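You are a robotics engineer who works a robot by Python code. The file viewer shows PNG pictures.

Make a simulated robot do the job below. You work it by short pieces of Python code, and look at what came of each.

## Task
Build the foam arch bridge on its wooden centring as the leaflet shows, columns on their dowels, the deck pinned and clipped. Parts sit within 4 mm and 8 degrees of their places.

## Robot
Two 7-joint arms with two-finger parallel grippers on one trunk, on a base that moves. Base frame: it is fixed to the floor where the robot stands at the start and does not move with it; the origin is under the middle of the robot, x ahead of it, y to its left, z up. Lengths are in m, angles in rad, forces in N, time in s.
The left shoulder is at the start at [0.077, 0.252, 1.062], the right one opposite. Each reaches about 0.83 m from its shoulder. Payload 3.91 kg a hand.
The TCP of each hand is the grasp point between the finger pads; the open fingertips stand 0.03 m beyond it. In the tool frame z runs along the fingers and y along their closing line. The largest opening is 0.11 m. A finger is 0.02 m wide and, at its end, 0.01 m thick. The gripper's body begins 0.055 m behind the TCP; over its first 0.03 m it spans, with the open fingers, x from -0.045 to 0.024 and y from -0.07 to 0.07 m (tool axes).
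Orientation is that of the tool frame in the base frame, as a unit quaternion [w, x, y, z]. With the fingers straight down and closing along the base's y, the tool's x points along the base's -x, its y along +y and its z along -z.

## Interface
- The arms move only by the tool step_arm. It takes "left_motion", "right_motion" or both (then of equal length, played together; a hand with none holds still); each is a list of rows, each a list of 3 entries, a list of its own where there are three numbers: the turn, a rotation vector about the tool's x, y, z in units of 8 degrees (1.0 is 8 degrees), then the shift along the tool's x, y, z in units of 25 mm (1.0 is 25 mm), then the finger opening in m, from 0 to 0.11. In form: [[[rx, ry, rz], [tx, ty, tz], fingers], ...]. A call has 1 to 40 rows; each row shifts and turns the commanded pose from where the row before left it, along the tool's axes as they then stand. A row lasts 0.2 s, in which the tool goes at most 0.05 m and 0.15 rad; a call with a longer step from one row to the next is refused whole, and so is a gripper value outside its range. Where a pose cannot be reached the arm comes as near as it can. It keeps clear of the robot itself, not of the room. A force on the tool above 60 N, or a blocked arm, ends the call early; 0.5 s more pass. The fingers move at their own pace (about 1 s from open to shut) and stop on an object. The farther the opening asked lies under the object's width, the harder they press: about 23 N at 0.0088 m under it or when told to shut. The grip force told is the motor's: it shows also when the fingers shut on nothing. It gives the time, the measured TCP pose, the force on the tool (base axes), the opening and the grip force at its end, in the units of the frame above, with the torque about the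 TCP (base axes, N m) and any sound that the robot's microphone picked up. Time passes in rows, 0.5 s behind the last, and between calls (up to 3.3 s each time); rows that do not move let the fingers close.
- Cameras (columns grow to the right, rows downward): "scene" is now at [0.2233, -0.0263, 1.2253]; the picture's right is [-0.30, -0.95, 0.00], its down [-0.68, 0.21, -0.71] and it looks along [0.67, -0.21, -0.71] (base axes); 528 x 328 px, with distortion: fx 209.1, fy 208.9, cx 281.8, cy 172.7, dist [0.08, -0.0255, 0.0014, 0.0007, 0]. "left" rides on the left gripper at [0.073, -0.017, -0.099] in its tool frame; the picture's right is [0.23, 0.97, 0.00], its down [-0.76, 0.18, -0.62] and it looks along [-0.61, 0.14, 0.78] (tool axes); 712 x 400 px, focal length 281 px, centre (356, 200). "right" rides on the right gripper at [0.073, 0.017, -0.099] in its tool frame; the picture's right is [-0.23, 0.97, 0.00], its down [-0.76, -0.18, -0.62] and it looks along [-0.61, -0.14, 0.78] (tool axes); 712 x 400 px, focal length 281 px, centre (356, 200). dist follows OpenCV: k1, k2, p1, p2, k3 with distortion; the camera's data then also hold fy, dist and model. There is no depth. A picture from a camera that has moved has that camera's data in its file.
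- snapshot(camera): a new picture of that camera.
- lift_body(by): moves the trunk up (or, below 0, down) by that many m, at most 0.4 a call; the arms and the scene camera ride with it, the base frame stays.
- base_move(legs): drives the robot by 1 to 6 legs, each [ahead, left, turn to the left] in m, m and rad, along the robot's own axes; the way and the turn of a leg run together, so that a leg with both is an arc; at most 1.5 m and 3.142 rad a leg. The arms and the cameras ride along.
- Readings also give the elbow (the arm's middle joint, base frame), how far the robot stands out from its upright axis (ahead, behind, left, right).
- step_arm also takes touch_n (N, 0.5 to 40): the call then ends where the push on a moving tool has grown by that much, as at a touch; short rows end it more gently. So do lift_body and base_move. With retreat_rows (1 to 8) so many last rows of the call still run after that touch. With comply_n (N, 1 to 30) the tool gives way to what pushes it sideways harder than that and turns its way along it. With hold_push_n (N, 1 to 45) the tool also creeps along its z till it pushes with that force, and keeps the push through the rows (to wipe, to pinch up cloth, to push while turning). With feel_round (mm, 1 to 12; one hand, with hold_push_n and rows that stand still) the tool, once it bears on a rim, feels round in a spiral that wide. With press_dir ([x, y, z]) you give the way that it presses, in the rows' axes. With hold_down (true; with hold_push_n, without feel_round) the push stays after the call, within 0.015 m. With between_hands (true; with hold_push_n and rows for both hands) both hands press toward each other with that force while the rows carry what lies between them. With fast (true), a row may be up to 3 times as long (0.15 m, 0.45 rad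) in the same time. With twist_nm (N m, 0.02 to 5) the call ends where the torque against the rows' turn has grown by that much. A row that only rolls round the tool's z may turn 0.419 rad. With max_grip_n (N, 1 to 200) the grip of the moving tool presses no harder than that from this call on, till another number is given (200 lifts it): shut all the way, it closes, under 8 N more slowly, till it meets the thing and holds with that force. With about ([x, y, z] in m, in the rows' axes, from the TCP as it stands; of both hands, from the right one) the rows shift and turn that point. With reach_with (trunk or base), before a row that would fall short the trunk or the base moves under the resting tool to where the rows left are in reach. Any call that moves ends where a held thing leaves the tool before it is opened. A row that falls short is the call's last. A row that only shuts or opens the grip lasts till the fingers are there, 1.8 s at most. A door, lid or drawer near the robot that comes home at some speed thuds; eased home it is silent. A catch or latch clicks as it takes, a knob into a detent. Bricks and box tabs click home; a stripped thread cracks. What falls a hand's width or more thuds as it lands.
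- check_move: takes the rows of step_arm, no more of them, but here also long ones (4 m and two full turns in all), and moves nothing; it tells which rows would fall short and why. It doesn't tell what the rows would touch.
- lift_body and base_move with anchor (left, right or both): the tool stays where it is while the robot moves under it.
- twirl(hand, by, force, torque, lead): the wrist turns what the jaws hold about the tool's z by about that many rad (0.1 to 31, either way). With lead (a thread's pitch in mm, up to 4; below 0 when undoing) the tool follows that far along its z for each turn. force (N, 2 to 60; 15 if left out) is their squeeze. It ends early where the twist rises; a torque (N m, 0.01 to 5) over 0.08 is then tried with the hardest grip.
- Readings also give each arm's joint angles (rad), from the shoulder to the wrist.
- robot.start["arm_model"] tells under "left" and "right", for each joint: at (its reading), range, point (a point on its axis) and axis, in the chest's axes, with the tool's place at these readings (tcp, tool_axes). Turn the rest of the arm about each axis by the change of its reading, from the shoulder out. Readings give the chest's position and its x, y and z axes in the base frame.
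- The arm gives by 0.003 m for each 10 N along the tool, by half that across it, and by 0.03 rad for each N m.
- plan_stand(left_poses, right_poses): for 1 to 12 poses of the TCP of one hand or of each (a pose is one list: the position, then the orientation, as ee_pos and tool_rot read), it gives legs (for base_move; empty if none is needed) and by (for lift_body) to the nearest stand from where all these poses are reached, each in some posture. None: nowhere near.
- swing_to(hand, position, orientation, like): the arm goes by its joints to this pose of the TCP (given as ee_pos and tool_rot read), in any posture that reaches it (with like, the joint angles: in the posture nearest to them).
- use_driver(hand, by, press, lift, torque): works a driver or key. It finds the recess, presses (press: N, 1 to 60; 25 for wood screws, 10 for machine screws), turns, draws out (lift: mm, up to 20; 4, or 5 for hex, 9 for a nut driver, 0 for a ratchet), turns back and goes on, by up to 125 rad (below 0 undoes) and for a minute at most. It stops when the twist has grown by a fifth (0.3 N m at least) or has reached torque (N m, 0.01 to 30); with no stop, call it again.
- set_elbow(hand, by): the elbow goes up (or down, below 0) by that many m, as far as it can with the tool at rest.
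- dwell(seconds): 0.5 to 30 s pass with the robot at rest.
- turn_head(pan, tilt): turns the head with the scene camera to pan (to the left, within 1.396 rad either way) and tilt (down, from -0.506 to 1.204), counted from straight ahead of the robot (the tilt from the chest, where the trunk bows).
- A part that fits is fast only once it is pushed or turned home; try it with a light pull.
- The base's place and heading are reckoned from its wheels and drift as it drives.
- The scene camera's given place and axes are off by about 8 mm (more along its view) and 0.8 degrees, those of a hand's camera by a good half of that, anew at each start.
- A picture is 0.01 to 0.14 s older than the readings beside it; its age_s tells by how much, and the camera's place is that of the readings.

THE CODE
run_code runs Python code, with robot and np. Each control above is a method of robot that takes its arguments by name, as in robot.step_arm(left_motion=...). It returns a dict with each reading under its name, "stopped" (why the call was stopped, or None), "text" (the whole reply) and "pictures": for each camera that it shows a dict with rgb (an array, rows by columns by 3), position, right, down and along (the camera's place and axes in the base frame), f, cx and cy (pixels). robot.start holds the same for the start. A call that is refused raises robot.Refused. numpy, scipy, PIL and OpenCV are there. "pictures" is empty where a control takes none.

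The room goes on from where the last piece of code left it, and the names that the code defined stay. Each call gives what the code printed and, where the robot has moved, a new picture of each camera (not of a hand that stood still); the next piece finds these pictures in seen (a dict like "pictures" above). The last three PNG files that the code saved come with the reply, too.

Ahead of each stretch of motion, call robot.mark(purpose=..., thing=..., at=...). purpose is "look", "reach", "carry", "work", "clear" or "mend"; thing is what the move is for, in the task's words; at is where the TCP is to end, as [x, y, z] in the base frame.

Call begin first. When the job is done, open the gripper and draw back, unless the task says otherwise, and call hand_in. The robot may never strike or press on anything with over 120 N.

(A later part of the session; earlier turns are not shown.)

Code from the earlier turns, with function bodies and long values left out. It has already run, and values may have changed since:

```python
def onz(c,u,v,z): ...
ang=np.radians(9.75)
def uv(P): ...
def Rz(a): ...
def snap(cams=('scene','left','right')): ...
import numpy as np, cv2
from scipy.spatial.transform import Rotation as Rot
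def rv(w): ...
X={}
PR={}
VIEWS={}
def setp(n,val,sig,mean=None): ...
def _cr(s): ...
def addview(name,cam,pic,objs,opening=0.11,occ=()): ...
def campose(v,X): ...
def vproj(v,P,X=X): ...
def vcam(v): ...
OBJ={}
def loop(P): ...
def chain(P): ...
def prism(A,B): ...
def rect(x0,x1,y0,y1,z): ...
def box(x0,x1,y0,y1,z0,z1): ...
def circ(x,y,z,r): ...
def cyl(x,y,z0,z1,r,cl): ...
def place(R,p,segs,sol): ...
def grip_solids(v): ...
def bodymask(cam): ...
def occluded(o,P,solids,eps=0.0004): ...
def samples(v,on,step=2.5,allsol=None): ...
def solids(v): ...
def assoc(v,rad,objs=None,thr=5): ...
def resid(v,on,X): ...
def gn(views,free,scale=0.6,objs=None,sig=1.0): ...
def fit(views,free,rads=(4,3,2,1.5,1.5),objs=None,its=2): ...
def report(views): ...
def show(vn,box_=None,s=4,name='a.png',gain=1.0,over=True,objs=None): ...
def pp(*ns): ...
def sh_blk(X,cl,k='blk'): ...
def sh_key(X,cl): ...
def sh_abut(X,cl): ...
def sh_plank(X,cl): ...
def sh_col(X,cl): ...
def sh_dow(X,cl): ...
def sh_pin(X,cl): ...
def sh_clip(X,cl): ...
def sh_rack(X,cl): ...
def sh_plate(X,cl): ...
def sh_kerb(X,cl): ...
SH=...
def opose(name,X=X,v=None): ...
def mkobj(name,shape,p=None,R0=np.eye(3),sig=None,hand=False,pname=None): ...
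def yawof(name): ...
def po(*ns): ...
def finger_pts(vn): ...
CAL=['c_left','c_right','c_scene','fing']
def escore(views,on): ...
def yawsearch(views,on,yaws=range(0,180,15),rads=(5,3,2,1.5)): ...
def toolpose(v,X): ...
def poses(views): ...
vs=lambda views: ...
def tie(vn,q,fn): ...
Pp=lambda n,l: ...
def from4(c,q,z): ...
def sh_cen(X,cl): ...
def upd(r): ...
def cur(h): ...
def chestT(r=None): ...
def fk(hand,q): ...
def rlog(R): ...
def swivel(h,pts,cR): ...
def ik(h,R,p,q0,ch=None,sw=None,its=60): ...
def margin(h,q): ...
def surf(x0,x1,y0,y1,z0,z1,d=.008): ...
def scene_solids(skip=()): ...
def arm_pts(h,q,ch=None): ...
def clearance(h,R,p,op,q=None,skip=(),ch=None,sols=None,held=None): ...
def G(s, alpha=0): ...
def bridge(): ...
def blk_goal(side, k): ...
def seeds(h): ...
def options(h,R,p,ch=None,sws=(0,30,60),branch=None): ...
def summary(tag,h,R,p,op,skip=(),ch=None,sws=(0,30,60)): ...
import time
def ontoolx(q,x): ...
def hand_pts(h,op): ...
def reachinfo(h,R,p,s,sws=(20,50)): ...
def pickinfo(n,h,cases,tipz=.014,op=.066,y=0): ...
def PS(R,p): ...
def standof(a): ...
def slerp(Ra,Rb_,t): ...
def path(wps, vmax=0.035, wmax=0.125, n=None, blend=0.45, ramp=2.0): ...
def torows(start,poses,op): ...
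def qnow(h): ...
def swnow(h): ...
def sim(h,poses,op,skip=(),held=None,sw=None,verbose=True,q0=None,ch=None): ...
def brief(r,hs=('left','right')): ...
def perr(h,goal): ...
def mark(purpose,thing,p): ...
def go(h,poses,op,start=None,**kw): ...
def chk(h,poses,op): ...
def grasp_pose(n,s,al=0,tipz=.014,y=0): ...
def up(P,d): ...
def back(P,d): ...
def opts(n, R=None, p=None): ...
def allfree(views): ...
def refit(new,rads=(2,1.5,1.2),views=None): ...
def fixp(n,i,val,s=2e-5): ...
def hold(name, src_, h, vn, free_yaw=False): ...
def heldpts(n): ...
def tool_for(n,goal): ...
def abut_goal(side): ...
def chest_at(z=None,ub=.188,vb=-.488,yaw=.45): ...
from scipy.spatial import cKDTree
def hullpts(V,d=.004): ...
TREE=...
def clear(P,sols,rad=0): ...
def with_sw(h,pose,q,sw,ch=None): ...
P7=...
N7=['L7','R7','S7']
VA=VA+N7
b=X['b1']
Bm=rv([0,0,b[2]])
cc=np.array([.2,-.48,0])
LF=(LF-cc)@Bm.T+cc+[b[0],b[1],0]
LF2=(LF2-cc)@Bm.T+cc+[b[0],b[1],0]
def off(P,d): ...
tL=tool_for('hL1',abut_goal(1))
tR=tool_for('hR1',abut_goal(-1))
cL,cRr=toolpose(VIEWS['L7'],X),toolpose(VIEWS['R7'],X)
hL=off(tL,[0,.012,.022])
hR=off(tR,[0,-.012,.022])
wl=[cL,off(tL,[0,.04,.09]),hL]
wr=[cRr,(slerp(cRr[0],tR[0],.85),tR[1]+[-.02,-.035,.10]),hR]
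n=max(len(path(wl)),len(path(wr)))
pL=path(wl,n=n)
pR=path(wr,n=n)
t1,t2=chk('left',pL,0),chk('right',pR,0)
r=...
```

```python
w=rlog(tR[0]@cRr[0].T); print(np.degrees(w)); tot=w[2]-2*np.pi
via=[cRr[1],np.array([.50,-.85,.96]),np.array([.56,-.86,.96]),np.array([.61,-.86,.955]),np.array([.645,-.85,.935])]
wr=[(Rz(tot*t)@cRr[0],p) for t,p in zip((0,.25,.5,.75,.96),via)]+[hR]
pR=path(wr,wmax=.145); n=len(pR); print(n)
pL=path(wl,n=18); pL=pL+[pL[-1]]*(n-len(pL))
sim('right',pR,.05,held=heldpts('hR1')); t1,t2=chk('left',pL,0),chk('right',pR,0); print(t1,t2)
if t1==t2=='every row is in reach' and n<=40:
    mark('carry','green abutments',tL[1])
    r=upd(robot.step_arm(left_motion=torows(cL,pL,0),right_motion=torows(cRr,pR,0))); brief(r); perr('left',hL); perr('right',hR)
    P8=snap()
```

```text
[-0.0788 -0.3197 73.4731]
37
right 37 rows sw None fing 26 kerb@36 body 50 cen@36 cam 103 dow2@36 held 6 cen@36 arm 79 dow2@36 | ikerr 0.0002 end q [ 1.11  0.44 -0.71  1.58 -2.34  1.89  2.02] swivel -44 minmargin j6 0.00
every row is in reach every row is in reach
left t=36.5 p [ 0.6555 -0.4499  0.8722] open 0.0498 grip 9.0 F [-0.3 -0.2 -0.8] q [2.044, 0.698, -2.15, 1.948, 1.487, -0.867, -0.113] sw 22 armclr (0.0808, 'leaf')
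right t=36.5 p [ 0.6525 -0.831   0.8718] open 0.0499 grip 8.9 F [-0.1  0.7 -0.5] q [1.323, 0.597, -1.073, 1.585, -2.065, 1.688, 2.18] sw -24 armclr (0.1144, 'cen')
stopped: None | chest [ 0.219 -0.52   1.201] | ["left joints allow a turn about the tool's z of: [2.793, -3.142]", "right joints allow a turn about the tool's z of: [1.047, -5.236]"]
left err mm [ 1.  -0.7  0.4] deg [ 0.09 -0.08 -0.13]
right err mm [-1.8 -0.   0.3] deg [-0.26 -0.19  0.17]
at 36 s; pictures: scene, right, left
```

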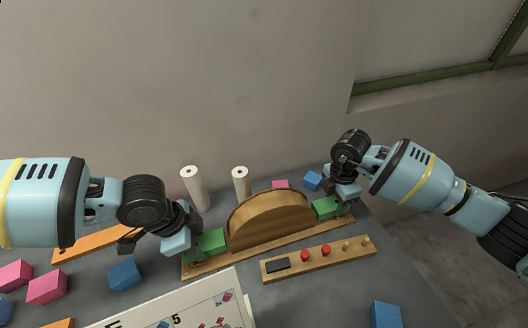

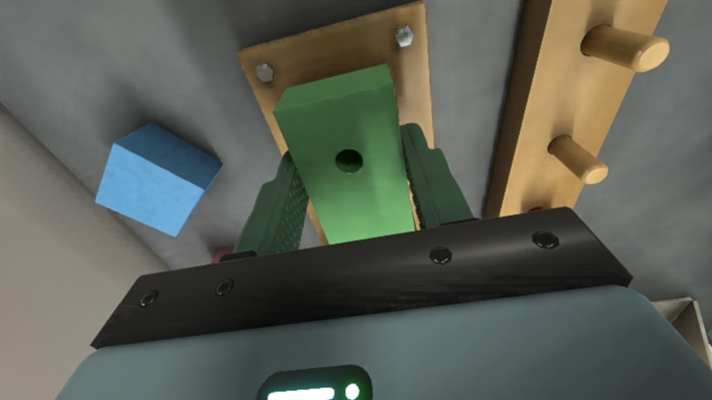

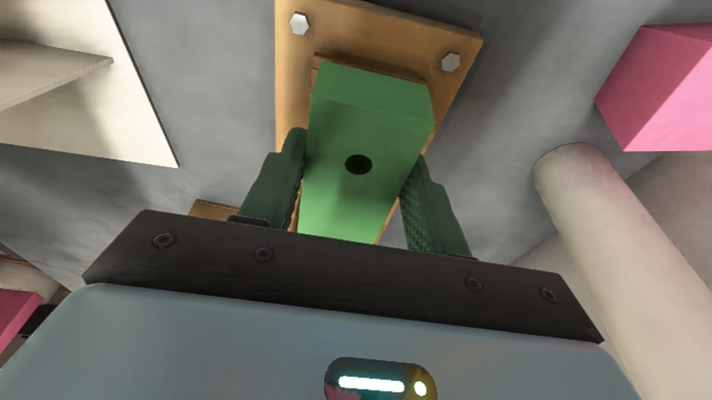

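```python
def sh_plate(X,cl):
    hw,hl,h=X['plate'][:3]; s,S=box(-hw,hw,-hl,hl,0,h); return [s],[S]
SH['plate']=(sh_plate,['plate']); PR['plate'][1][3:]=0
for vn in VA:
    if 'plate' in VIEWS[vn]['objs']: assoc(VIEWS[vn],1.2,['plate'])
addview('L8','left',P8['left'],['hL1','plate','kerb','pinkC','col1','rack'],.05,occ=['leaf','cen']); addview('R8','right',P8['right'],['hR1','plate','rack','dow1','dow2','blueB'],.05,occ=['cen'])
for vn in ('L8','R8'): fit([vn],['v_'+vn],rads=(5,3,2))
VA+=['L8','R8']; refit(['L8','R8'])
pp(*CAL,'zt','plate','kerb','dow','abut','blk'); report(['L8','R8']); po('hL1','hR1','plate','dow1','dow2')
def relb(n,vn=None):
    Rb,pb=bridge(); R,p=opose(n,X,VIEWS[vn] if vn else None); return np.round(1000*Rb.T@(p-pb),1),np.round(np.degrees(rlog(Rb.T@R)),2)
print(relb('hL1','L8'),relb('hR1','R8'))
show('L8',(250,0,712,260),3,'a.png');show('R8',(80,0,712,260),3,'b.png')
```

```text
c_left [   1.2    0.9   -5.8    4.5  -10.     7.1    0.  -500. ] +- [0.3 0.1 0.6 1.  0.9 0.8 0.  0. ]
c_right [  -1.     1.9   -3.5   -3.5   -1.1    0.6    0.  -500. ] +- [0.3 0.2 0.6 1.1 0.9 0.8 0.  0. ]
c_scene [   0.6    2.4    5.4    6.5   -0.1   -2.2    0.  -500. ] +- [0.8 0.9 0.8 1.7 1.6 1.4 0.  0. ]
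fing [  9.5  55.8  30.2  22.6 -63.4  25.3  46.1] +- [0.1 0.2 0.5 0.3 0.6 0.2 0.3]
zt [799.2] +- [0.6]
plate [ 49.8 245.   10.9  38.  237.    4. ] +- [0.1 0.2 0.2 0.  0.  0. ]
kerb [ 25.8 216.5 190.3   3.7   5.3] +- [0.2 0.2 0.4 0.2 0.2]
dow [ 5.3 50. ] +- [0.1 0. ]
abut [25.  49.7 29.4 19.6  6.4] +- [0.  0.1 0.2 0.1 0. ]
blk [19.9 26.8 39.  25. ] +- [0.1 0.1 0.1 0. ]
L8 hL1:229/0.23 plate:100/0.22 kerb:101/0.37 pinkC:201/0.19 col1:97/0.14 rack:11/0.16 dv [ 0.7  0.8  0.8 -0.7 -0.  -0.2]
R8 hR1:216/0.25 plate:105/0.12 rack:56/0.14 dow1:42/0.30 dow2:62/0.39 blueB:207/0.14 dv [-0.4  0.1 -0.8 -0.3 -0.8 -0.3]
hL1 [-0.0059  0.      0.0416] rot [-121.  -121.2   12.3] sd [0.3 0.1 0.6 2.1 2.4 1.2]
hR1 [-0.0124 -0.0001  0.0394] rot [-127.2 -127.3    0.2] sd [0.3 0.1 0.6 2.4 2.3 1.3]
plate [ 0.6544 -0.6419  0.7992] rot [ 0.  0. -0.] sd [0.3 0.3 0.  0.  0.  1. ]
dow1 [ 0.5352 -0.7998  0.8566] rot [0. 0. 0.] sd [0.5 0.5 0.5 0.  0.  0. ]
dow2 [ 0.5293 -0.8555  0.8571] rot [0. 0. 0.] sd [0.4 0.4 0.3 0.  0.  0. ]
(array([  0.4, 178. ,  32.8]), array([-0.05, -0.02, -0.14])) (array([  -1.4, -177.9,   34.1]), array([   0.07,   -0.43, -179.84]))
at 36 s; pictures: a.png, b.png
```

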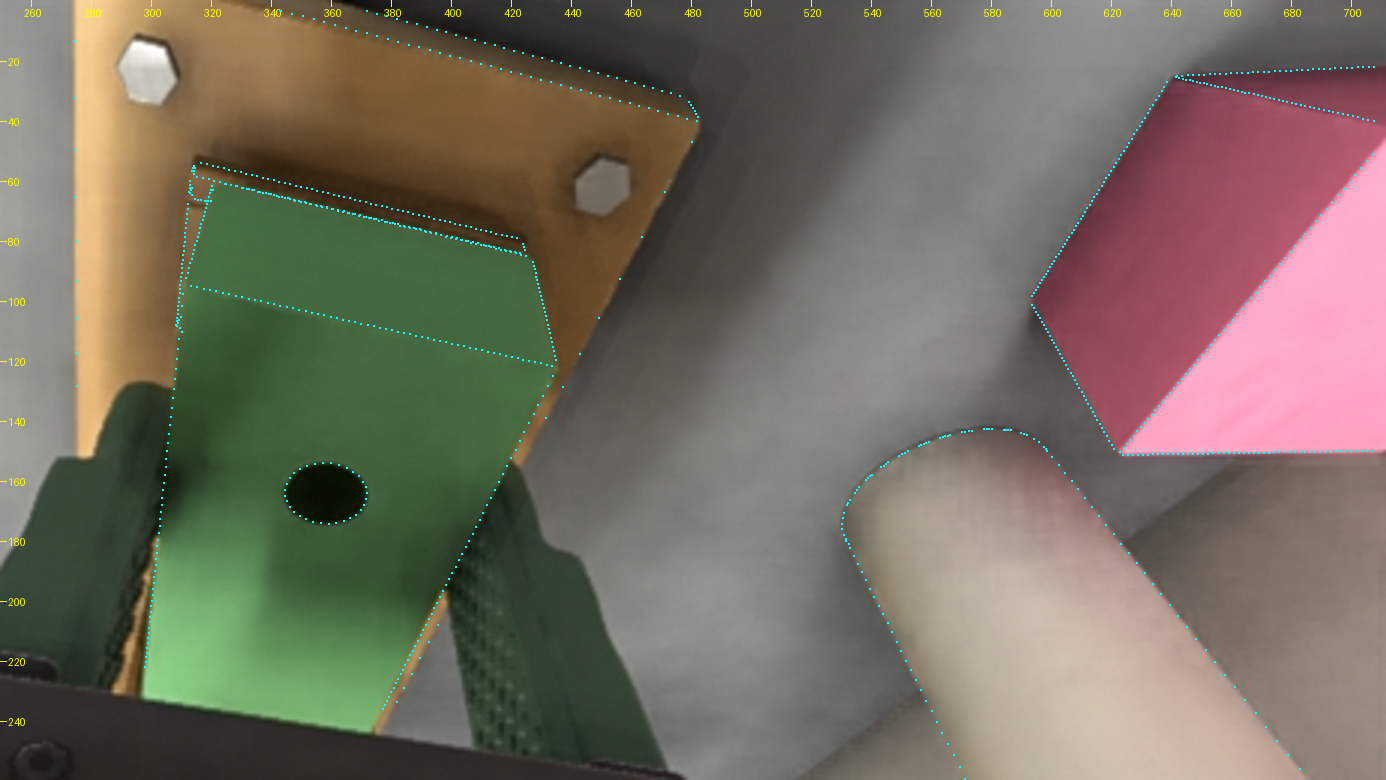

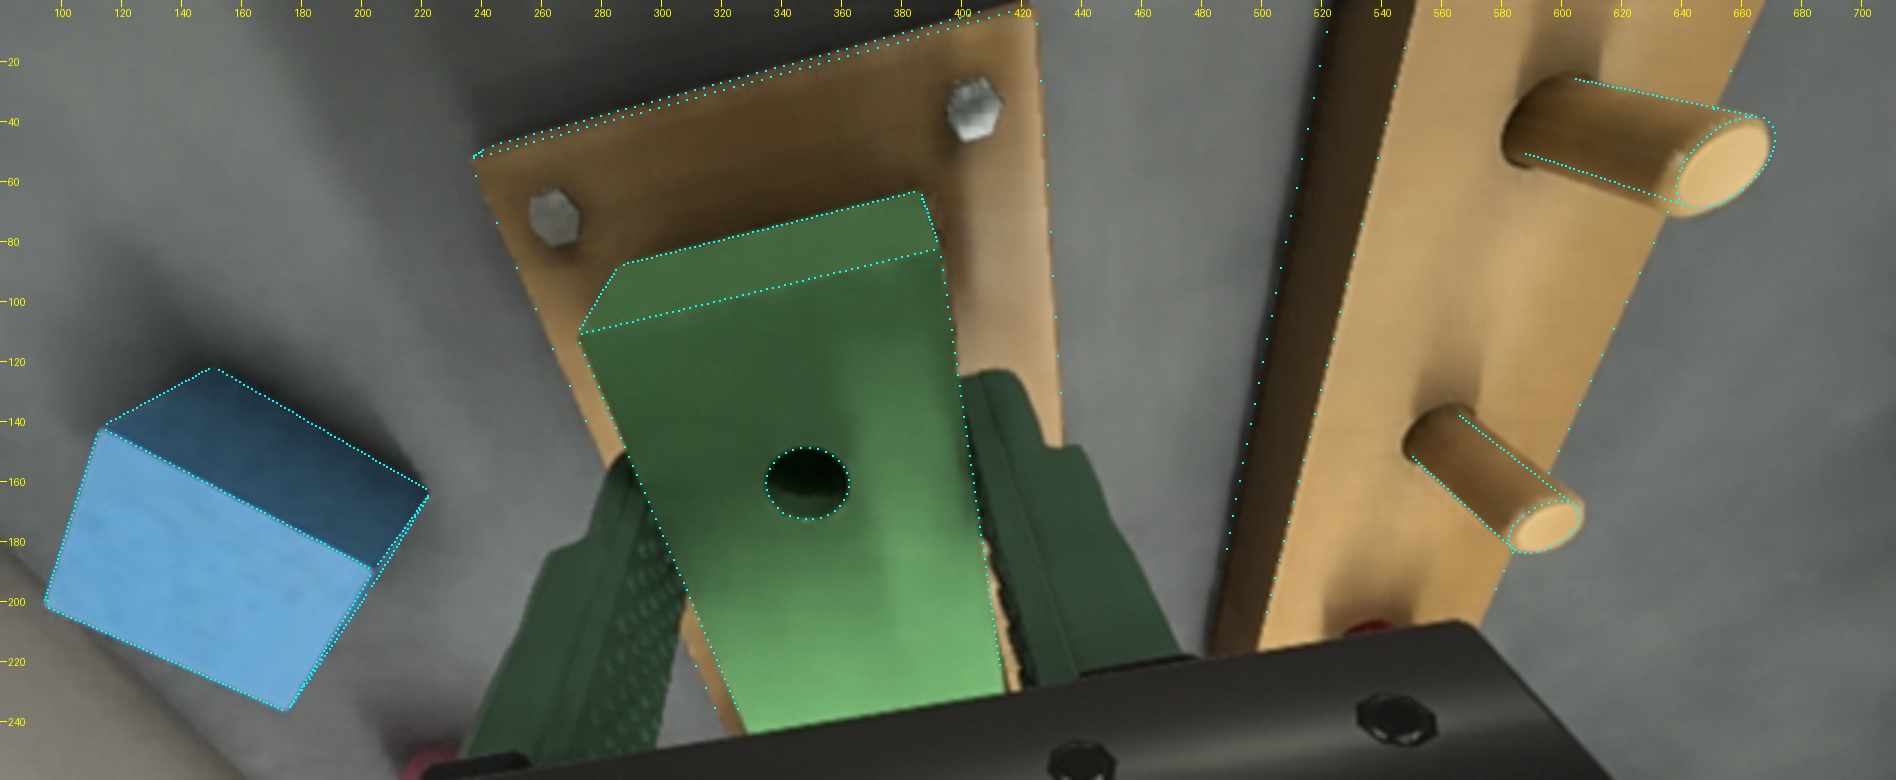

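```python
tL=tool_for('hL1',abut_goal(1)); tR=tool_for('hR1',abut_goal(-1))
cL,cRr=toolpose(VIEWS['L8'],X),toolpose(VIEWS['R8'],X)
hL=off(tL,[0,0,.008]); hR=off(tR,[0,0,.008])
pL=path([cL,off(tL,[0,.008,.013]),hL],n=5); pR=path([cRr,off(tR,[0,-.008,.013]),hR],n=5)
mark('carry','green abutments',tL[1])
r=upd(robot.step_arm(left_motion=torows(cL,pL,0),right_motion=torows(cRr,pR,0),touch_n=4)); brief(r); perr('left',hL); perr('right',hR)
P9=snap(('left','right'))
addview('L9','left',P9['left'],['hL1','plate','kerb','pinkC','col1'],.05,occ=['leaf','cen']); addview('R9','right',P9['right'],['hR1','plate','kerb','rack','blueB'],.05,occ=['cen'])
for vn in ('L9','R9'): fit([vn],['v_'+vn],rads=(4,2,1.5,1.2))
report(['L9','R9']); print(relb('hL1','L9'),relb('hR1','R9'))
show('L9',(250,0,520,200),4,'a.png',gain=1.4);show('R9',(200,0,470,200),4,'b.png',gain=1.4)
```

```text
left t=38.0 p [ 0.6559 -0.4618  0.8589] open 0.0498 grip 9.6 F [-0.1  0.  -0.6] q [2.007, 0.654, -2.145, 1.911, 1.464, -0.852, -0.091] sw 22 armclr (0.0755, 'leaf')
right t=38.0 p [ 0.6555 -0.8195  0.8563] open 0.0499 grip 8.6 F [ 0.  -0.4 -0.5] q [1.304, 0.564, -1.086, 1.553, -2.082, 1.663, 2.189] sw -25 armclr (0.094, 'cen')
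stopped: None | chest [ 0.218 -0.52   1.2  ] | ["left joints allow a turn about the tool's z of: [2.793, -3.142]", "right joints allow a turn about the tool's z of: [1.047, -5.236]"]
left err mm [ 1.5 -0.1  1.3] deg [ 0.18  0.02 -0.02]
right err mm [ 1.2  0.9 -1.1] deg [ 0.41  0.24 -0.21]
L9 hL1:250/0.22 plate:54/0.24 kerb:144/0.85 pinkC:131/0.20 col1:96/0.31 dv [ 0.7  0.5 -0.3  0.  -0.9 -1.2]
R9 hR1:225/0.33 plate:51/0.54 kerb:184/0.83 rack:50/0.06 blueB:247/0.17 dv [ 0.6  0.5  0.4  0.4 -0.9 -2.3]
(array([ -0.1, 166. ,  19. ]), array([-0.01,  0.01, -0.17])) (array([   0.3, -165.1,   18. ]), array([  0.4 ,  -0.61, 179.93]))
at 38 s; pictures: scene, right, left, a.png, b.png
```

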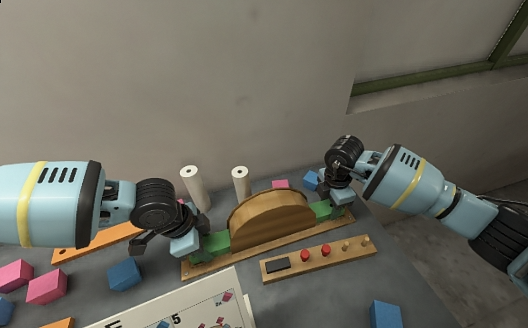

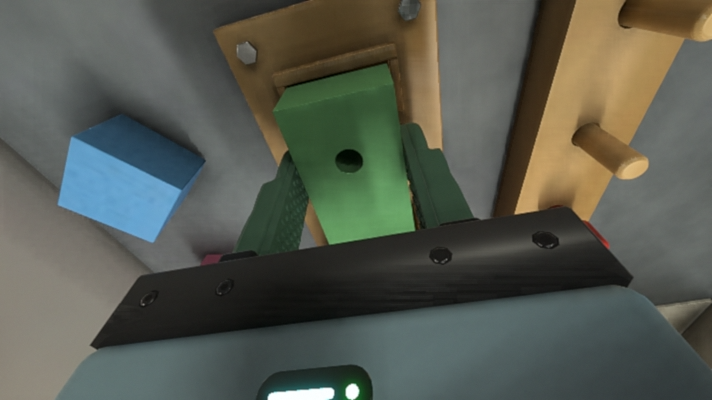

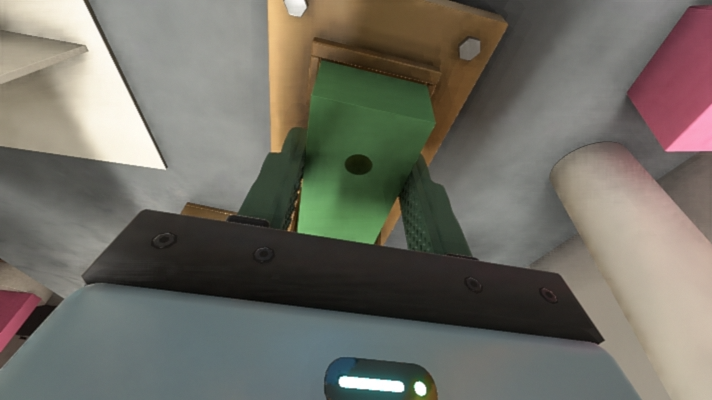

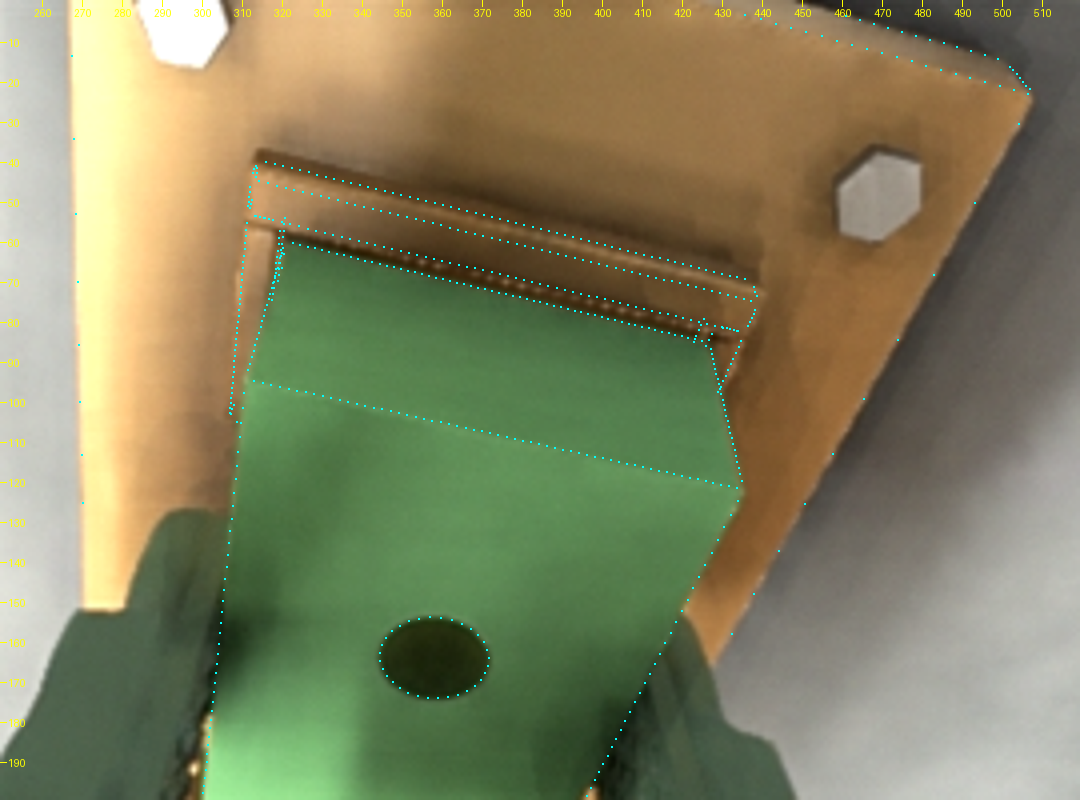

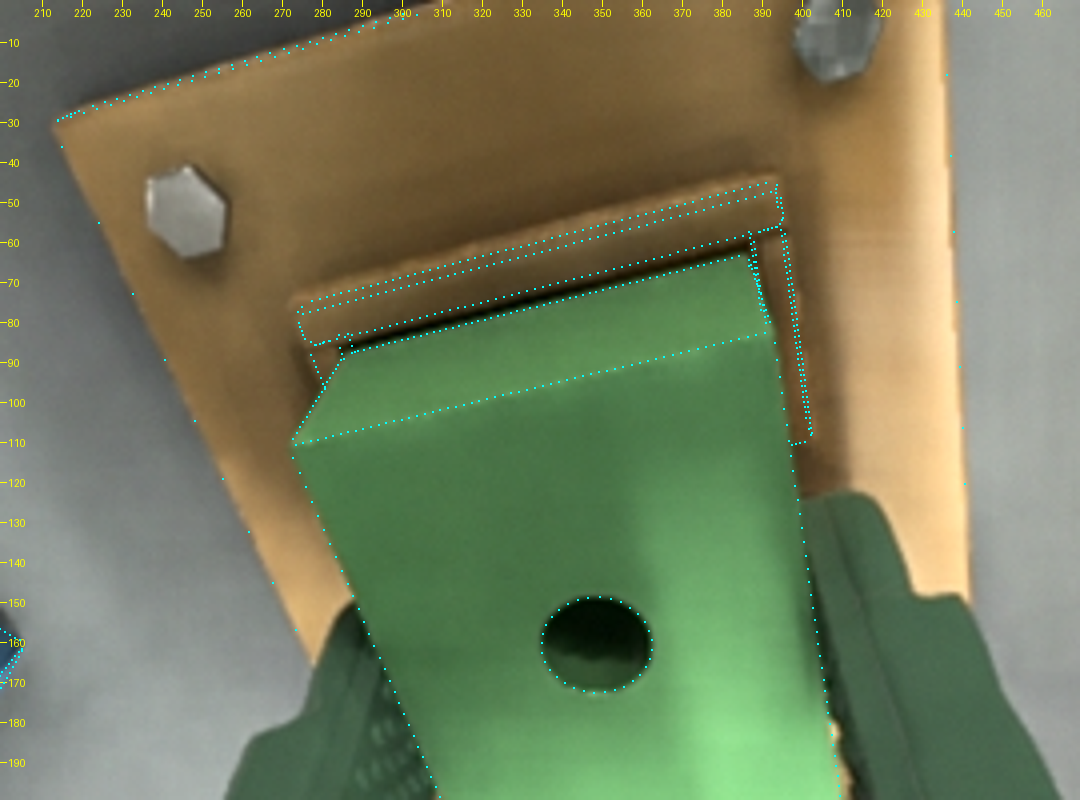

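```python
setp('kerb',[.0258,.2157,.190,.0058,.005],[.001,.001,.002,.001,.001])
for vn in VA:
    if 'kerb' in VIEWS[vn]['objs'] and vn!='L8': VIEWS[vn]['objs'].remove('kerb')
VA+=['L9','R9']; refit(['L8','L9','R9'],rads=(2,1.5,1.2,1.2))
pp('zt','plate','kerb','cen'); report(['L9','R9']); print(relb('hL1','L9'),relb('hR1','R9'))
def abut_goal(side):
    Rb,pb=bridge(); return Rb@Rz(0 if side>0 else np.pi),pb+Rb@[0,side*.1652,X['plate'][2]]
show('L9',(290,20,460,120),6,'a.png',gain=1.4);show('R9',(250,20,420,120),6,'b.png',gain=1.4)
```

```text
zt [799.1] +- [0.6]
plate [ 49.9 245.1  10.8  38.  237.    4. ] +- [0.1 0.2 0.2 0.  0.  0. ]
kerb [ 25.9 215.4 189.4   6.1   4.5] +- [0.1 0.2 0.6 0.1 0.2]
cen [115.2  39.9  26.3  28.7 121.5] +- [0.4 0.4 0.1 0.1 0.3]
L9 hL1:250/0.18 plate:55/0.25 kerb:187/0.27 pinkC:129/0.17 col1:96/0.22 dv [ 0.5  0.3 -0.3  0.4 -0.5 -1.1]
R9 hR1:224/0.30 plate:70/0.32 kerb:181/0.46 rack:51/0.10 blueB:248/0.14 dv [ 0.3  0.4  0.3  0.1 -0.6 -0.3]
(array([ -0.1, 166. ,  19. ]), array([-0.  ,  0.04, -0.18])) (array([   0.2, -164.9,   18. ]), array([  0.43,  -0.51, 179.83]))
at 38 s; pictures: a.png, b.png
```

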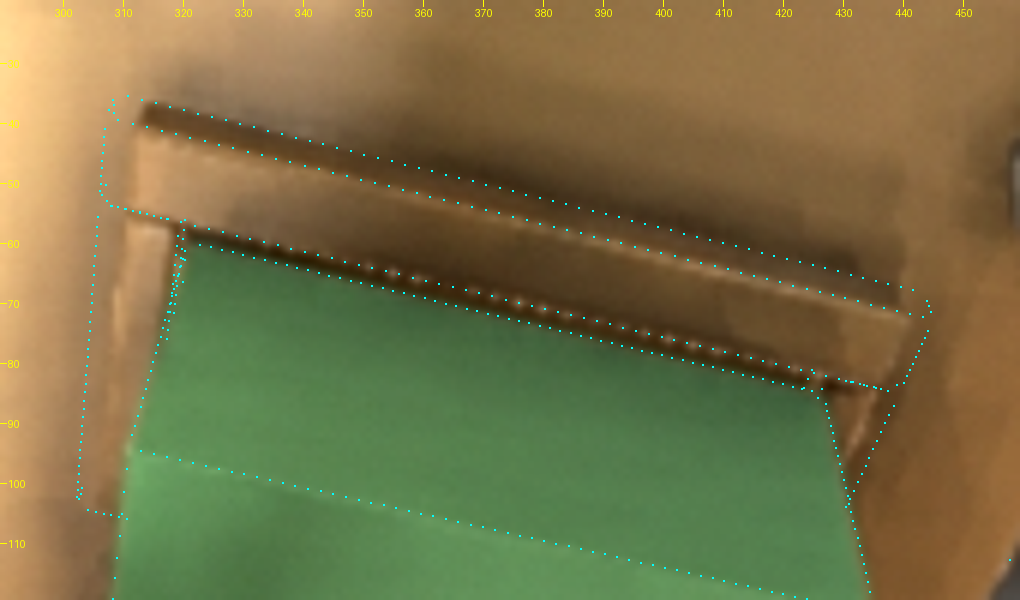

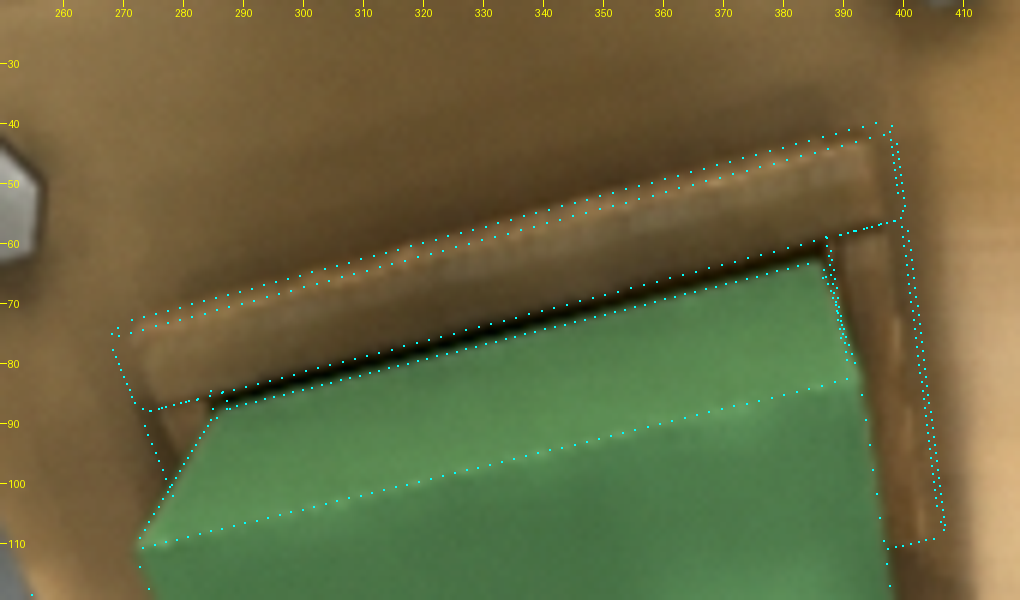

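```python
for vn in ('L8','L9','R9'): VIEWS[vn]['objs'].remove('kerb')
X['kerb'][:]=[.026,.2154,.190,.005,.005]
def abut_goal(side):
    Rb,pb=bridge(); return Rb@Rz(0 if side>0 else np.pi),pb+Rb@[0,side*.1650,X['plate'][2]]
def lin(a,b,n): return [(slerp(a[0],b[0],t),a[1]+(b[1]-a[1])*t) for t in np.arange(1,n+1)/n]
for h,hn,side,vn in (('left','hL1',1,'L9'),('right','hR1',-1,'R9')):
    t=tool_for(hn,abut_goal(side)); c=toolpose(VIEWS[vn],X); a=off(t,[0,0,.0065])
    mark('carry','green abutment',t[1])
    r=go(h,[a]+lin(a,off(t,[0,0,-.002]),4),0,start=c,touch_n=3); brief(r,(h,)); perr(h,t)
P10=snap(('left','right'))
addview('L10','left',P10['left'],['hL1','plate','pinkC','col1'],.05,occ=['leaf','cen']); addview('R10','right',P10['right'],['hR1','plate','rack','blueB'],.05,occ=['cen'])
for vn in ('L10','R10'): fit([vn],['v_'+vn],rads=(4,2,1.5,1.2))
report(['L10','R10']); print(relb('hL1','L10'),relb('hR1','R10'))
```

```text
left t=39.7 p [ 0.6568 -0.4619  0.8509] open 0.0498 grip 8.9 F [-0.5 -0.1  0. ] q [1.993, 0.642, -2.164, 1.895, 1.457, -0.826, -0.087] sw 23 armclr (0.0756, 'leaf')
stopped: stopped in row 5 (left hand): the force on the tool changed by as much as was asked; the commanded pose now lies on the row's line, as far along as the tool got | chest [ 0.218 -0.521  1.202] | ["left joints allow a turn about the tool's z of: [2.793, -3.142]", "stopped in row 5 (left hand): the force on the tool changed by as much as was asked; the commanded pose now lies on the row's line, as far along as the tool got"]
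left err mm [2.6 1.1 1.4] deg [-0.16  0.06  0.06]
right t=41.4 p [ 0.6545 -0.8185  0.8499] open 0.0499 grip 9.1 F [-0.4 -0.3  0.4] q [1.29, 0.565, -1.093, 1.55, -2.098, 1.642, 2.189] sw -25 armclr (0.0896, 'cen')
stopped: stopped in row 5 (right hand): the force on the tool changed by as much as was asked; the commanded pose now lies on the row's line, as far along as the tool got | chest [ 0.218 -0.521  1.202] | ["right joints allow a turn about the tool's z of: [1.222, -5.236]", "stopped in row 5 (right hand): the force on the tool changed by as much as was asked; the commanded pose now lies on the row's line, as far along as the tool got"]
right err mm [0.5 1.2 0.7] deg [ 0.01 -0.05 -0.27]
L10 hL1:209/0.25 plate:63/0.36 pinkC:111/0.18 col1:91/0.17 dv [-0.1  1.  -0.7  0.3  0.4  0.4]
R10 hR1:220/0.24 plate:77/0.52 rack:49/0.15 blueB:255/0.16 dv [-0.5 -1.1 -0.2 -2.1 -0.1  1.2]
(array([  0.4, 165.7,  11.4]), array([-0.26,  0.12,  0.09])) (array([  -0.4, -165.5,   11.4]), array([ -0.25,  -0.11, 179.71]))
at 41 s; pictures: scene, right, left
```

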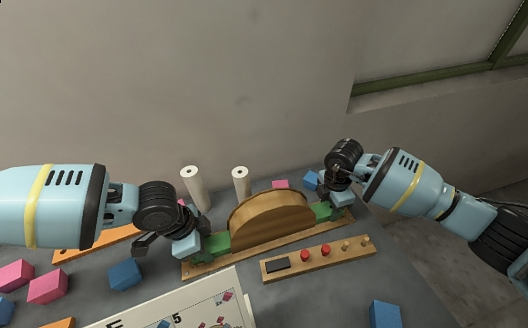

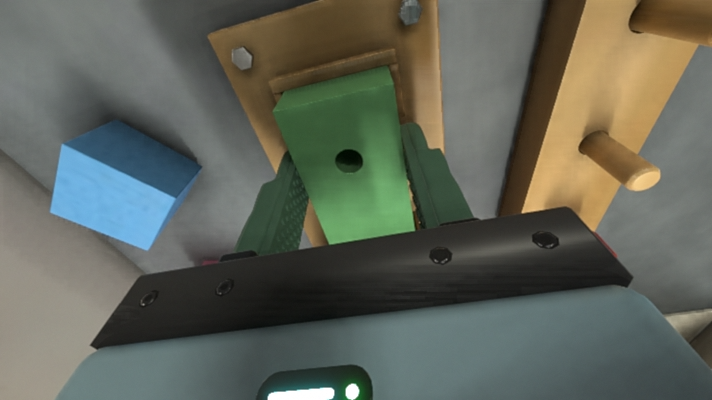

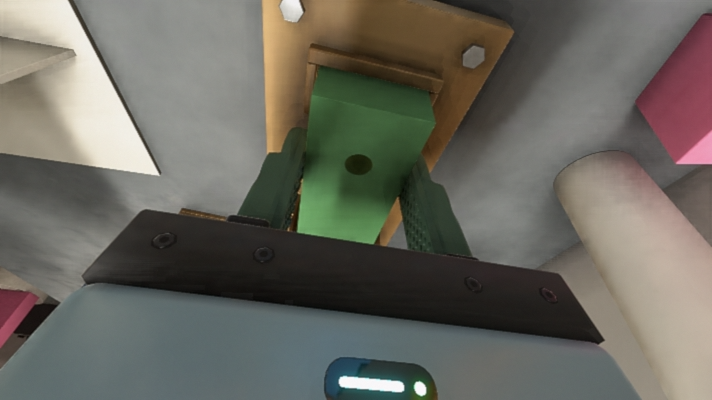

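```python
def put(name,shape,goal,sig=(.002,.002,.002,.02,.02,.02)):
    mkobj(name,shape,goal[1]-[0,0,X['zt'][0]],R0=goal[0],sig=list(sig))
put('abL','abut',abut_goal(1),(.001,.001,.0005,.002,.002,.01)); put('abR','abut',abut_goal(-1),(.001,.001,.0005,.002,.002,.01))
def flip(P): return P[0]@Rz(np.pi),P[1]
def rel(n,g): Ro,p=opose(n); return g[0].T@Ro,g[0].T@(p-g[1])
def tool_at(relp,goal): Rt=goal[0]@relp[0].T; return Rt,goal[1]-Rt@relp[1]
def blk_hover(side,k,rad=.016,tan=.012):
    R,p=blk_goal(side,k); return R@np.array([0,-side*tan*(k<4),rad])
cL,cRr=toolpose(VIEWS['L10'],X),toolpose(VIEWS['R10'],X)
for n,s,al,fl in (('pinkA',1,35,1),('pinkB',1,-35,0),('pinkA',-1,35,1)):
    g=grasp_pose(n,s,al,.016); print(n,s,al)
    mid=(slerp(cL[0],g[0],.6),np.array([.68,.5*(cL[1][1]+g[1][1]),.99]))
    p1=path([cL,back(cL,.07),mid,back(g,.06)])+[back(g,.03),g]; _,q=sim('left',p1[2:],.066,skip=[n])
    rp=rel(n,g); goal=blk_goal(1,0); goal=flip(goal) if fl else goal; t=tool_at(rp,goal); hv=off(t,blk_hover(1,0))
    mid=(slerp(g[0],t[0],.55),np.array([.68,.5*(t[1][1]+g[1][1])+.03,.99]))
    p2=path([g,up(g,.06),mid,off(hv,[0,.04,.04]),hv])+[t]; sim('left',p2,.05,skip=[n],q0=q,held=opts(n,*rp))
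g=grasp_pose('pinkD',1,30,.016)
p1=path([cRr,back(cRr,.08),(slerp(cRr[0],g[0],.7),np.array([.75,-.79,.95])),back(g,.06)])+[back(g,.03),g]; _,q=sim('right',p1[2:],.066,skip=['pinkD'])
```

```text
pinkA 1 35
left 20 rows sw None fing 9 blueA@19 body 32 pinkB@19 cam 24 blueA@19 arm 18 leaf@14 | ikerr 0.0001 end q [ 2.21  1.51 -2.51  1.83  0.61 -0.67  1.44] swivel 27 minmargin j3 0.05
left 21 rows sw None fing 4 cen@20 body 41 pinkB@0 cam 29 blueA@0 held 0 abL@20 arm 47 leaf@0 | ikerr 0.0002 end q [ 2.    0.8  -2.26  1.94  1.94 -0.22  2.47] swivel 26 minmargin j3 0.06
pinkB 1 -35
left 13 rows sw None fing 10 table@12 body 23 blueM@12 cam 102 pinkA@12 arm 84 col1@0 | ikerr 0.0001 end q [ 2.12  0.87 -2.52  1.68  1.4  -1.34 -0.29] swivel 40 minmargin j3 0.04
left 18 rows sw None fing 4 cen@17 body 29 blueM@0 cam 38 blueM@17 held 0 abL@17 arm 66 leaf@17 | ikerr 0.0002 end q [ 1.94  0.83 -2.17  1.94  1.83 -0.28 -0.6 ] swivel 22 minmargin j3 0.04
pinkA -1 35
left 17 rows sw None fing 9 blueA@16 body 20 pinkB@16 cam 102 pinkB@16 arm 18 leaf@12 | ikerr 0.0001 end q [ 2.26  1.51 -2.56  1.83  0.61 -0.67 -1.69] swivel 27 minmargin j3 0.00
left 21 rows sw None fing 4 cen@20 body 29 pinkB@0 cam 38 blueM@20 held 0 abL@20 arm 47 leaf@0 | ikerr 0.0002 end q [ 2.02  0.79 -2.28  1.94  1.98 -0.21 -0.7 ] swivel 27 minmargin j3 0.01
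right 9 rows sw None fing 11 table@8 body 26 wall@8 cam 31 blueB@8 arm 46 wall@8 | ikerr 0.0001 end q [ 1.37  0.16 -0.88  0.78 -1.86  1.34  1.92] swivel -41 minmargin j6 0.24
at 41 s; pictures: none, as the robot has not moved
```

```python
def both(pl,ol,sl,pr,orr,sr,**kw):
    n=max(len(pl),len(pr)); ol=[ol]*len(pl) if np.isscalar(ol) else list(ol); orr=[orr]*len(pr) if np.isscalar(orr) else list(orr)
    a=torows(sl,pl+[pl[-1]]*(n-len(pl)),ol+[ol[-1]]*(n-len(pl))); b=torows(sr,pr+[pr[-1]]*(n-len(pr)),orr+[orr[-1]]*(n-len(pr)))
    k=int(np.ceil(n/40)); m=int(np.ceil(n/k))
    for i in range(0,n,m):
        r=upd(robot.step_arm(left_motion=a[i:i+m],right_motion=b[i:i+m],**kw))
        if r['stopped']: break
    return r
gL=grasp_pose('pinkB',1,-35,.016); gR=grasp_pose('pinkD',1,30,.016)
wl=[cL,back(cL,.07),(slerp(cL[0],gL[0],.6),np.array([.68,-.28,.97])),back(gL,.06)]
wr=[cRr,back(cRr,.08),(slerp(cRr[0],gR[0],.7),np.array([.75,-.79,.95])),back(gR,.06)]
n=max(len(path(wl)),len(path(wr))); pL=path(wl,n=n); pR=path(wr,n=n)
sim('left',pL[2:],.066); sim('right',pR[2:],.066); t1,t2=chk('left',pL+[back(gL,.03),gL],.066),chk('right',pR+[back(gR,.03),gR],.066); print(t1,t2)
if t1==t2=='every row is in reach':
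    mark('clear','green abutments',cL[1]); r=both([cL],.066,cL,[cRr],.066,cRr)
    mark('reach','pink blocks',gL[1]); r=both(pL,.066,cL,pR,.066,cRr); brief(r); perr('left',pL[-1]); perr('right',pR[-1])
    P11=snap()
```

```text
left 11 rows sw None fing 20 pinkB@10 body 69 blueM@10 cam 138 leaf@0 arm 84 col1@0 | ikerr 0.0001 end q [ 2.22  0.84 -2.48  1.74  1.47 -1.45 -0.28] swivel 36 minmargin j3 0.08
right 11 rows sw None fing 23 pinkD@10 body 32 wall@10 cam 82 abR@10 arm 52 wall@10 | ikerr 0.0001 end q [ 1.4   0.26 -0.85  0.94 -1.83  1.44  2.  ] swivel -40 minmargin j6 0.25
every row is in reach every row is in reach
left t=44.9 p [ 0.7051 -0.175   0.8914] open 0.0657 grip 0.1 F [ 0.  -0.3 -0.2] q [2.046, 0.932, -2.213, 1.731, 1.354, -1.607, -0.309] sw 25 armclr (0.0807, 'leaf')
right t=44.9 p [ 0.7774 -0.7541  0.8939] open 0.0657 grip 0.0 F [ 0.  -0.4 -0.8] q [1.4, 0.258, -0.857, 0.934, -1.833, 1.443, 1.991] sw -40 armclr (0.0524, 'wall')
stopped: None | chest [ 0.217 -0.519  1.203] | ["left joints allow a turn about the tool's z of: [2.618, -3.316]", "right joints allow a turn about the tool's z of: [1.047, -4.887]"]
left err mm [ 3.1 -0.4  2.6] deg [ 0.27  0.08 -0.18]
right err mm [1.  2.3 0.9] deg [-0.16  0.12  0.23]
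at 45 s; pictures: scene, right, left
```

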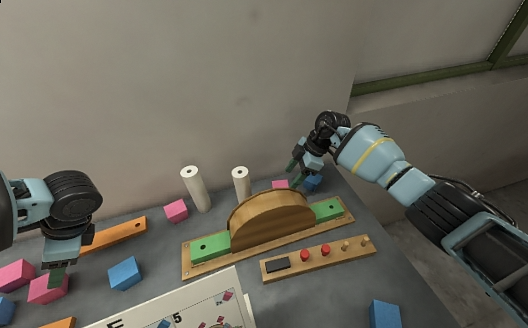

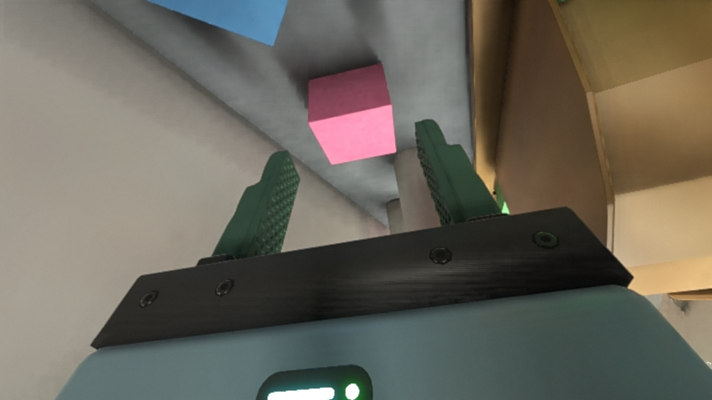

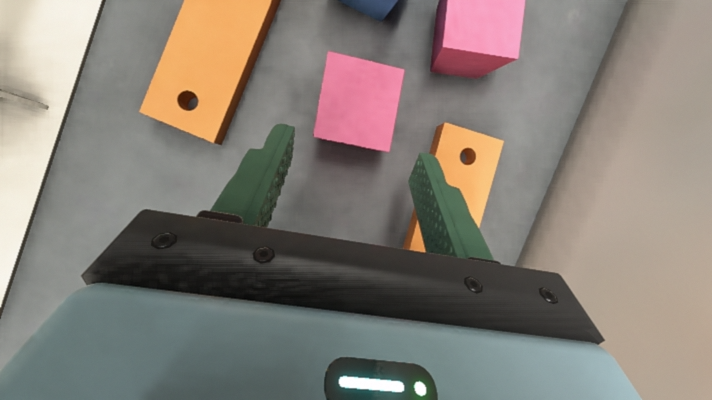

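```python
addview('L11','left',P11['left'],['pinkB','pinkA','blueA','plank1','plank2'],.066); addview('R11','right',P11['right'],['pinkD','blueB'],.066,occ=['cen'])
addview('S11','scene',P11['scene'],['plate','cen','abL','abR','col1','col2','blueM','pinkC','rack','blueR'],occ=['leaf'])
fit(['L11'],['v_L11'],rads=(5,3,2)); fit(['R11'],['v_R11','p_pinkD'],rads=(6,4,2)); fit(['S11'],['v_S11'],rads=(3,2))
VA+=['L11','R11','S11']; t0=time.time(); refit(['L11','R11','S11']); print(time.time()-t0)
pp(*CAL,'zt','blk','plank'); report(['L11','R11','S11']); po('pinkB','pinkD','plate'); print(relb('abL'),relb('abR'))
show('L11',(120,0,560,250),3,'a.png');show('R11',(220,0,460,200),4,'b.png')
```

```text
9.423365831375122
c_left [   1.4    0.9   -6.     4.2   -9.8    6.6    0.  -500. ] +- [0.2 0.1 0.4 0.9 0.8 0.7 0.  0. ]
c_right [  -0.8    2.    -3.7   -4.1   -1.     0.6    0.  -500. ] +- [0.2 0.1 0.4 1.  0.8 0.7 0.  0. ]
c_scene [   1.     2.4    5.3    6.6   -0.7   -2.4    0.  -500. ] +- [0.7 0.8 0.7 1.6 1.4 1.3 0.  0. ]
fing [  9.6  55.9  30.2  22.8 -63.6  25.3  46.2] +- [0.1 0.2 0.4 0.3 0.5 0.2 0.3]
zt [799.1] +- [0.4]
blk [19.9 26.8 39.1 25. ] +- [0.1 0.  0.1 0. ]
plank [ 25.  102.   15.1  82.5 -82.5   6.4] +- [0.  0.1 0.1 0.2 0.1 0.1]
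L11 pinkB:133/0.22 pinkA:144/0.13 blueA:28/0.15 plank1:187/0.11 plank2:93/0.09 dv [ 0.5  0.1  1.   0.   0.  -0.2]
R11 pinkD:165/0.20 blueB:72/0.10 dv [-0.4 -0.1 -0.2  0.  -0.8  0.5]
S11 plate:173/0.14 cen:235/0.22 abL:73/0.16 abR:51/0.16 col1:84/0.12 col2:60/0.09 blueM:59/0.09 pinkC:37/0.09 rack:164/0.09 blueR:37/0.12 dv [ 0.1 -0.2 -0.1  0.1 -0.1 -0.6]
pinkB [ 0.6906 -0.1241  0.7991] rot [ 0.   0.  12.2] sd [0.4 0.3 0.  0.  0.  3.1]
pinkD [ 0.7857 -0.7118  0.7991] rot [  0.    0.  167.7] sd [0.3 0.4 0.  0.  0.  5.2]
plate [ 0.6541 -0.6422  0.7991] rot [0. 0. 0.] sd [0.2 0.2 0.  0.  0.  0.7]
(array([  1. , 165.9,  10.9]), array([-0.  ,  0.  , -0.06])) (array([   0. , -165.5,   10.9]), array([  0.,  -0., 180.]))
at 45 s; pictures: a.png, b.png
```

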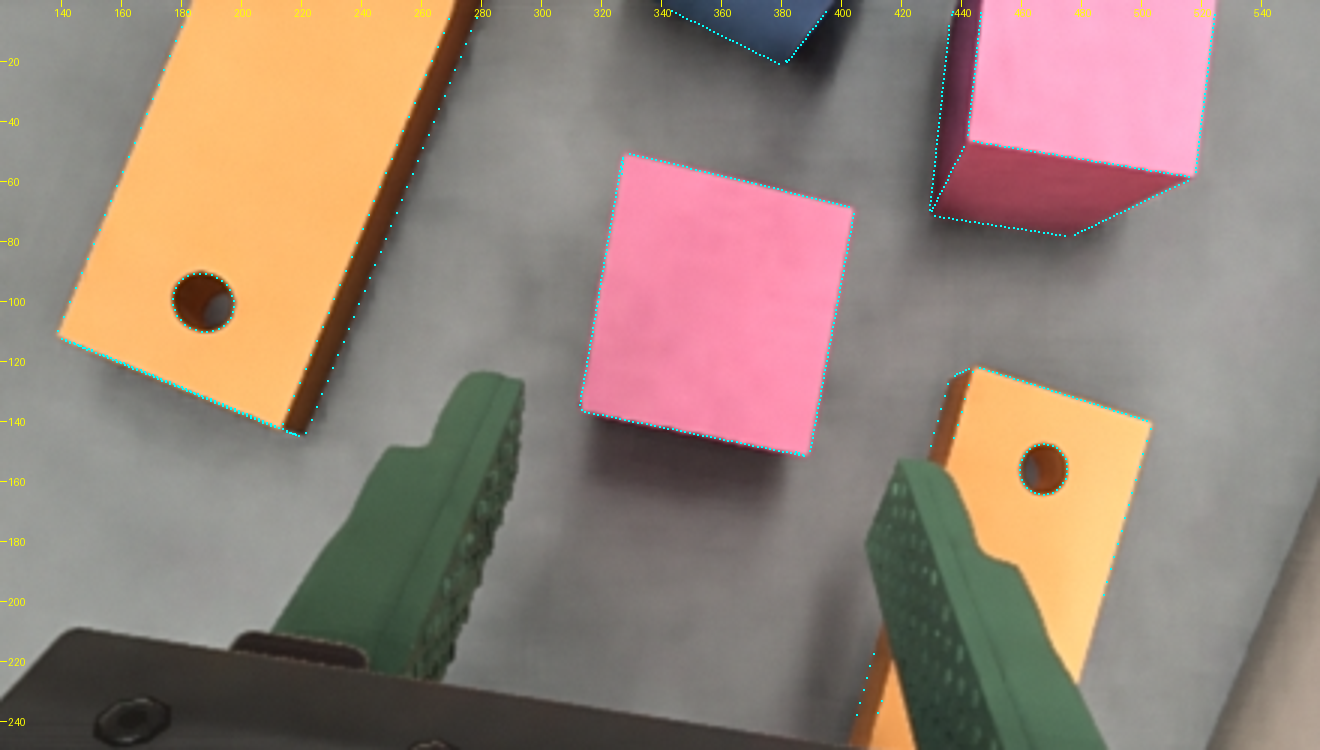

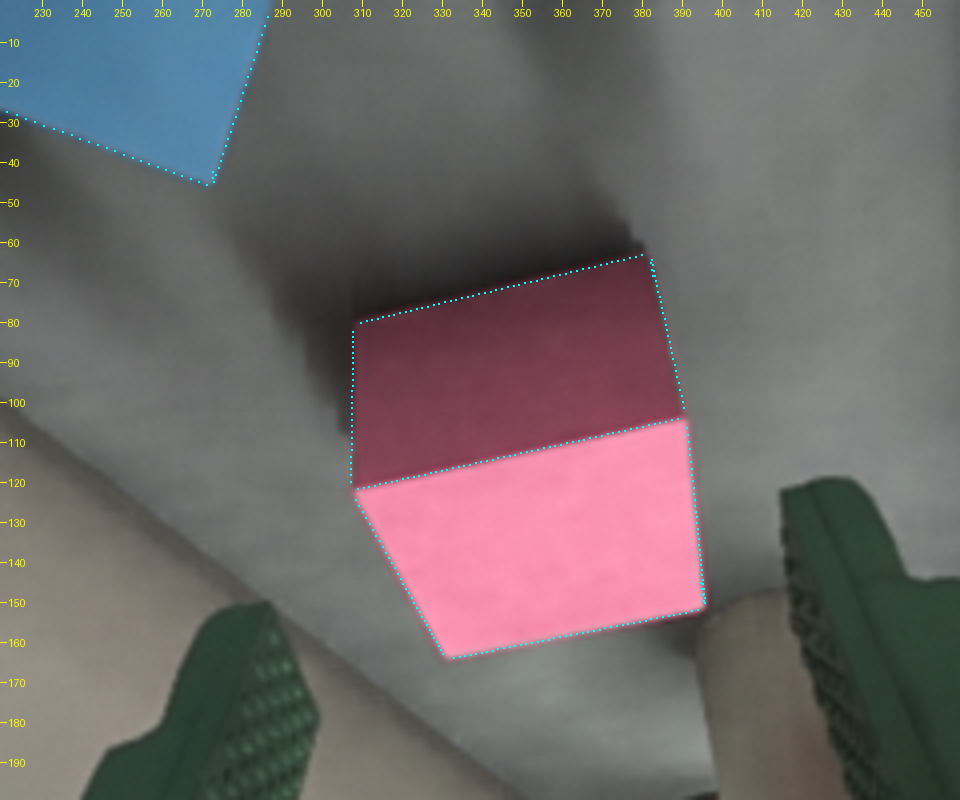

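```python
gL=grasp_pose('pinkB',1,-35,.017); gR=grasp_pose('pinkD',1,30,.0165)
sL=toolpose(VIEWS['L11'],X); sR=toolpose(VIEWS['R11'],X)
pL=path([sL,back(gL,.03),gL],n=5); pR=path([sR,back(gR,.03),gR],n=5)
mark('reach','pink blocks',gL[1])
r=both(pL+[gL]*2,[.066]*6+[0],sL,pR+[gR]*2,[.066]*6+[0],sR); brief(r); perr('left',gL); perr('right',gR)
P12=snap(('left','right'))
addview('L12','left',P12['left'],['pinkA','plank1','plank2'],.05); addview('R12','right',P12['right'],[],.05,occ=['cen'])
hold('hL2','pinkB','left','L12'); hold('hR2','pinkD','right','R12')
fit(['L12'],['v_L12','p_hL2'],rads=(4,3,2,1.5,1.2)); fit(['R12'],['p_hR2'],rads=(4,3,2,1.5,1.2))
report(['L12','R12']); po('hL2','hR2')
for vn,n in (('L12','hL2'),('R12','hR2')):
    R,p=opose(n,X,VIEWS[vn]); print(p,np.degrees(Rot.from_matrix(R).as_euler('ZYX')))
show('L12',(230,40,520,260),4,'a.png');show('R12',(220,40,500,260),4,'b.png')
```

```text
left t=47.5 p [ 0.6962 -0.1396  0.8404] open 0.0496 grip 9.1 F [ 0.1 -0.6 -0.3] q [1.934, 0.997, -2.197, 1.689, 1.248, -1.52, -0.337] sw 26 armclr (0.0618, 'leaf')
right t=47.5 p [ 0.7829 -0.7246  0.8407] open 0.0497 grip 9.1 F [-0.4 -0.   0. ] q [1.372, 0.169, -0.885, 0.805, -1.862, 1.333, 1.948] sw -41 armclr (0.0472, 'wall')
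stopped: None | chest [ 0.219 -0.52   1.201] | ["left joints allow a turn about the tool's z of: [2.618, -3.316]", "right joints allow a turn about the tool's z of: [1.047, -4.887]"]
left err mm [ 2.   1.3 -0.3] deg [-0.03 -0.34  0.03]
right err mm [ 0.4  1.8 -0.9] deg [0.11 0.04 0.11]
L12 pinkA:207/0.15 plank1:174/0.16 plank2:86/0.18 hL2:179/0.11 dv [-0.5 -0.4  0.9  1.7  0.5  0.1]
R12 hR2:214/0.28 dv [0. 0. 0. 0. 0. 0.]
hL2 [-0.0105  0.      0.0434] rot [107.4 107.1  33.9] sd [ 0.3  0.1  0.4  2.4 12.9  2.1]
hR2 [0.0087 0.0001 0.0424] rot [-110.2 -110.2   29.9] sd [0.2 0.1 0.2 2.4 2.5 2.2]
[ 0.6914 -0.1238  0.7984] [12.2821 -0.2918 -0.2075]
[ 0.7852 -0.7109  0.8008] [167.7751   0.0514   0.2174]
at 48 s; pictures: scene, right, left, a.png, b.png
```

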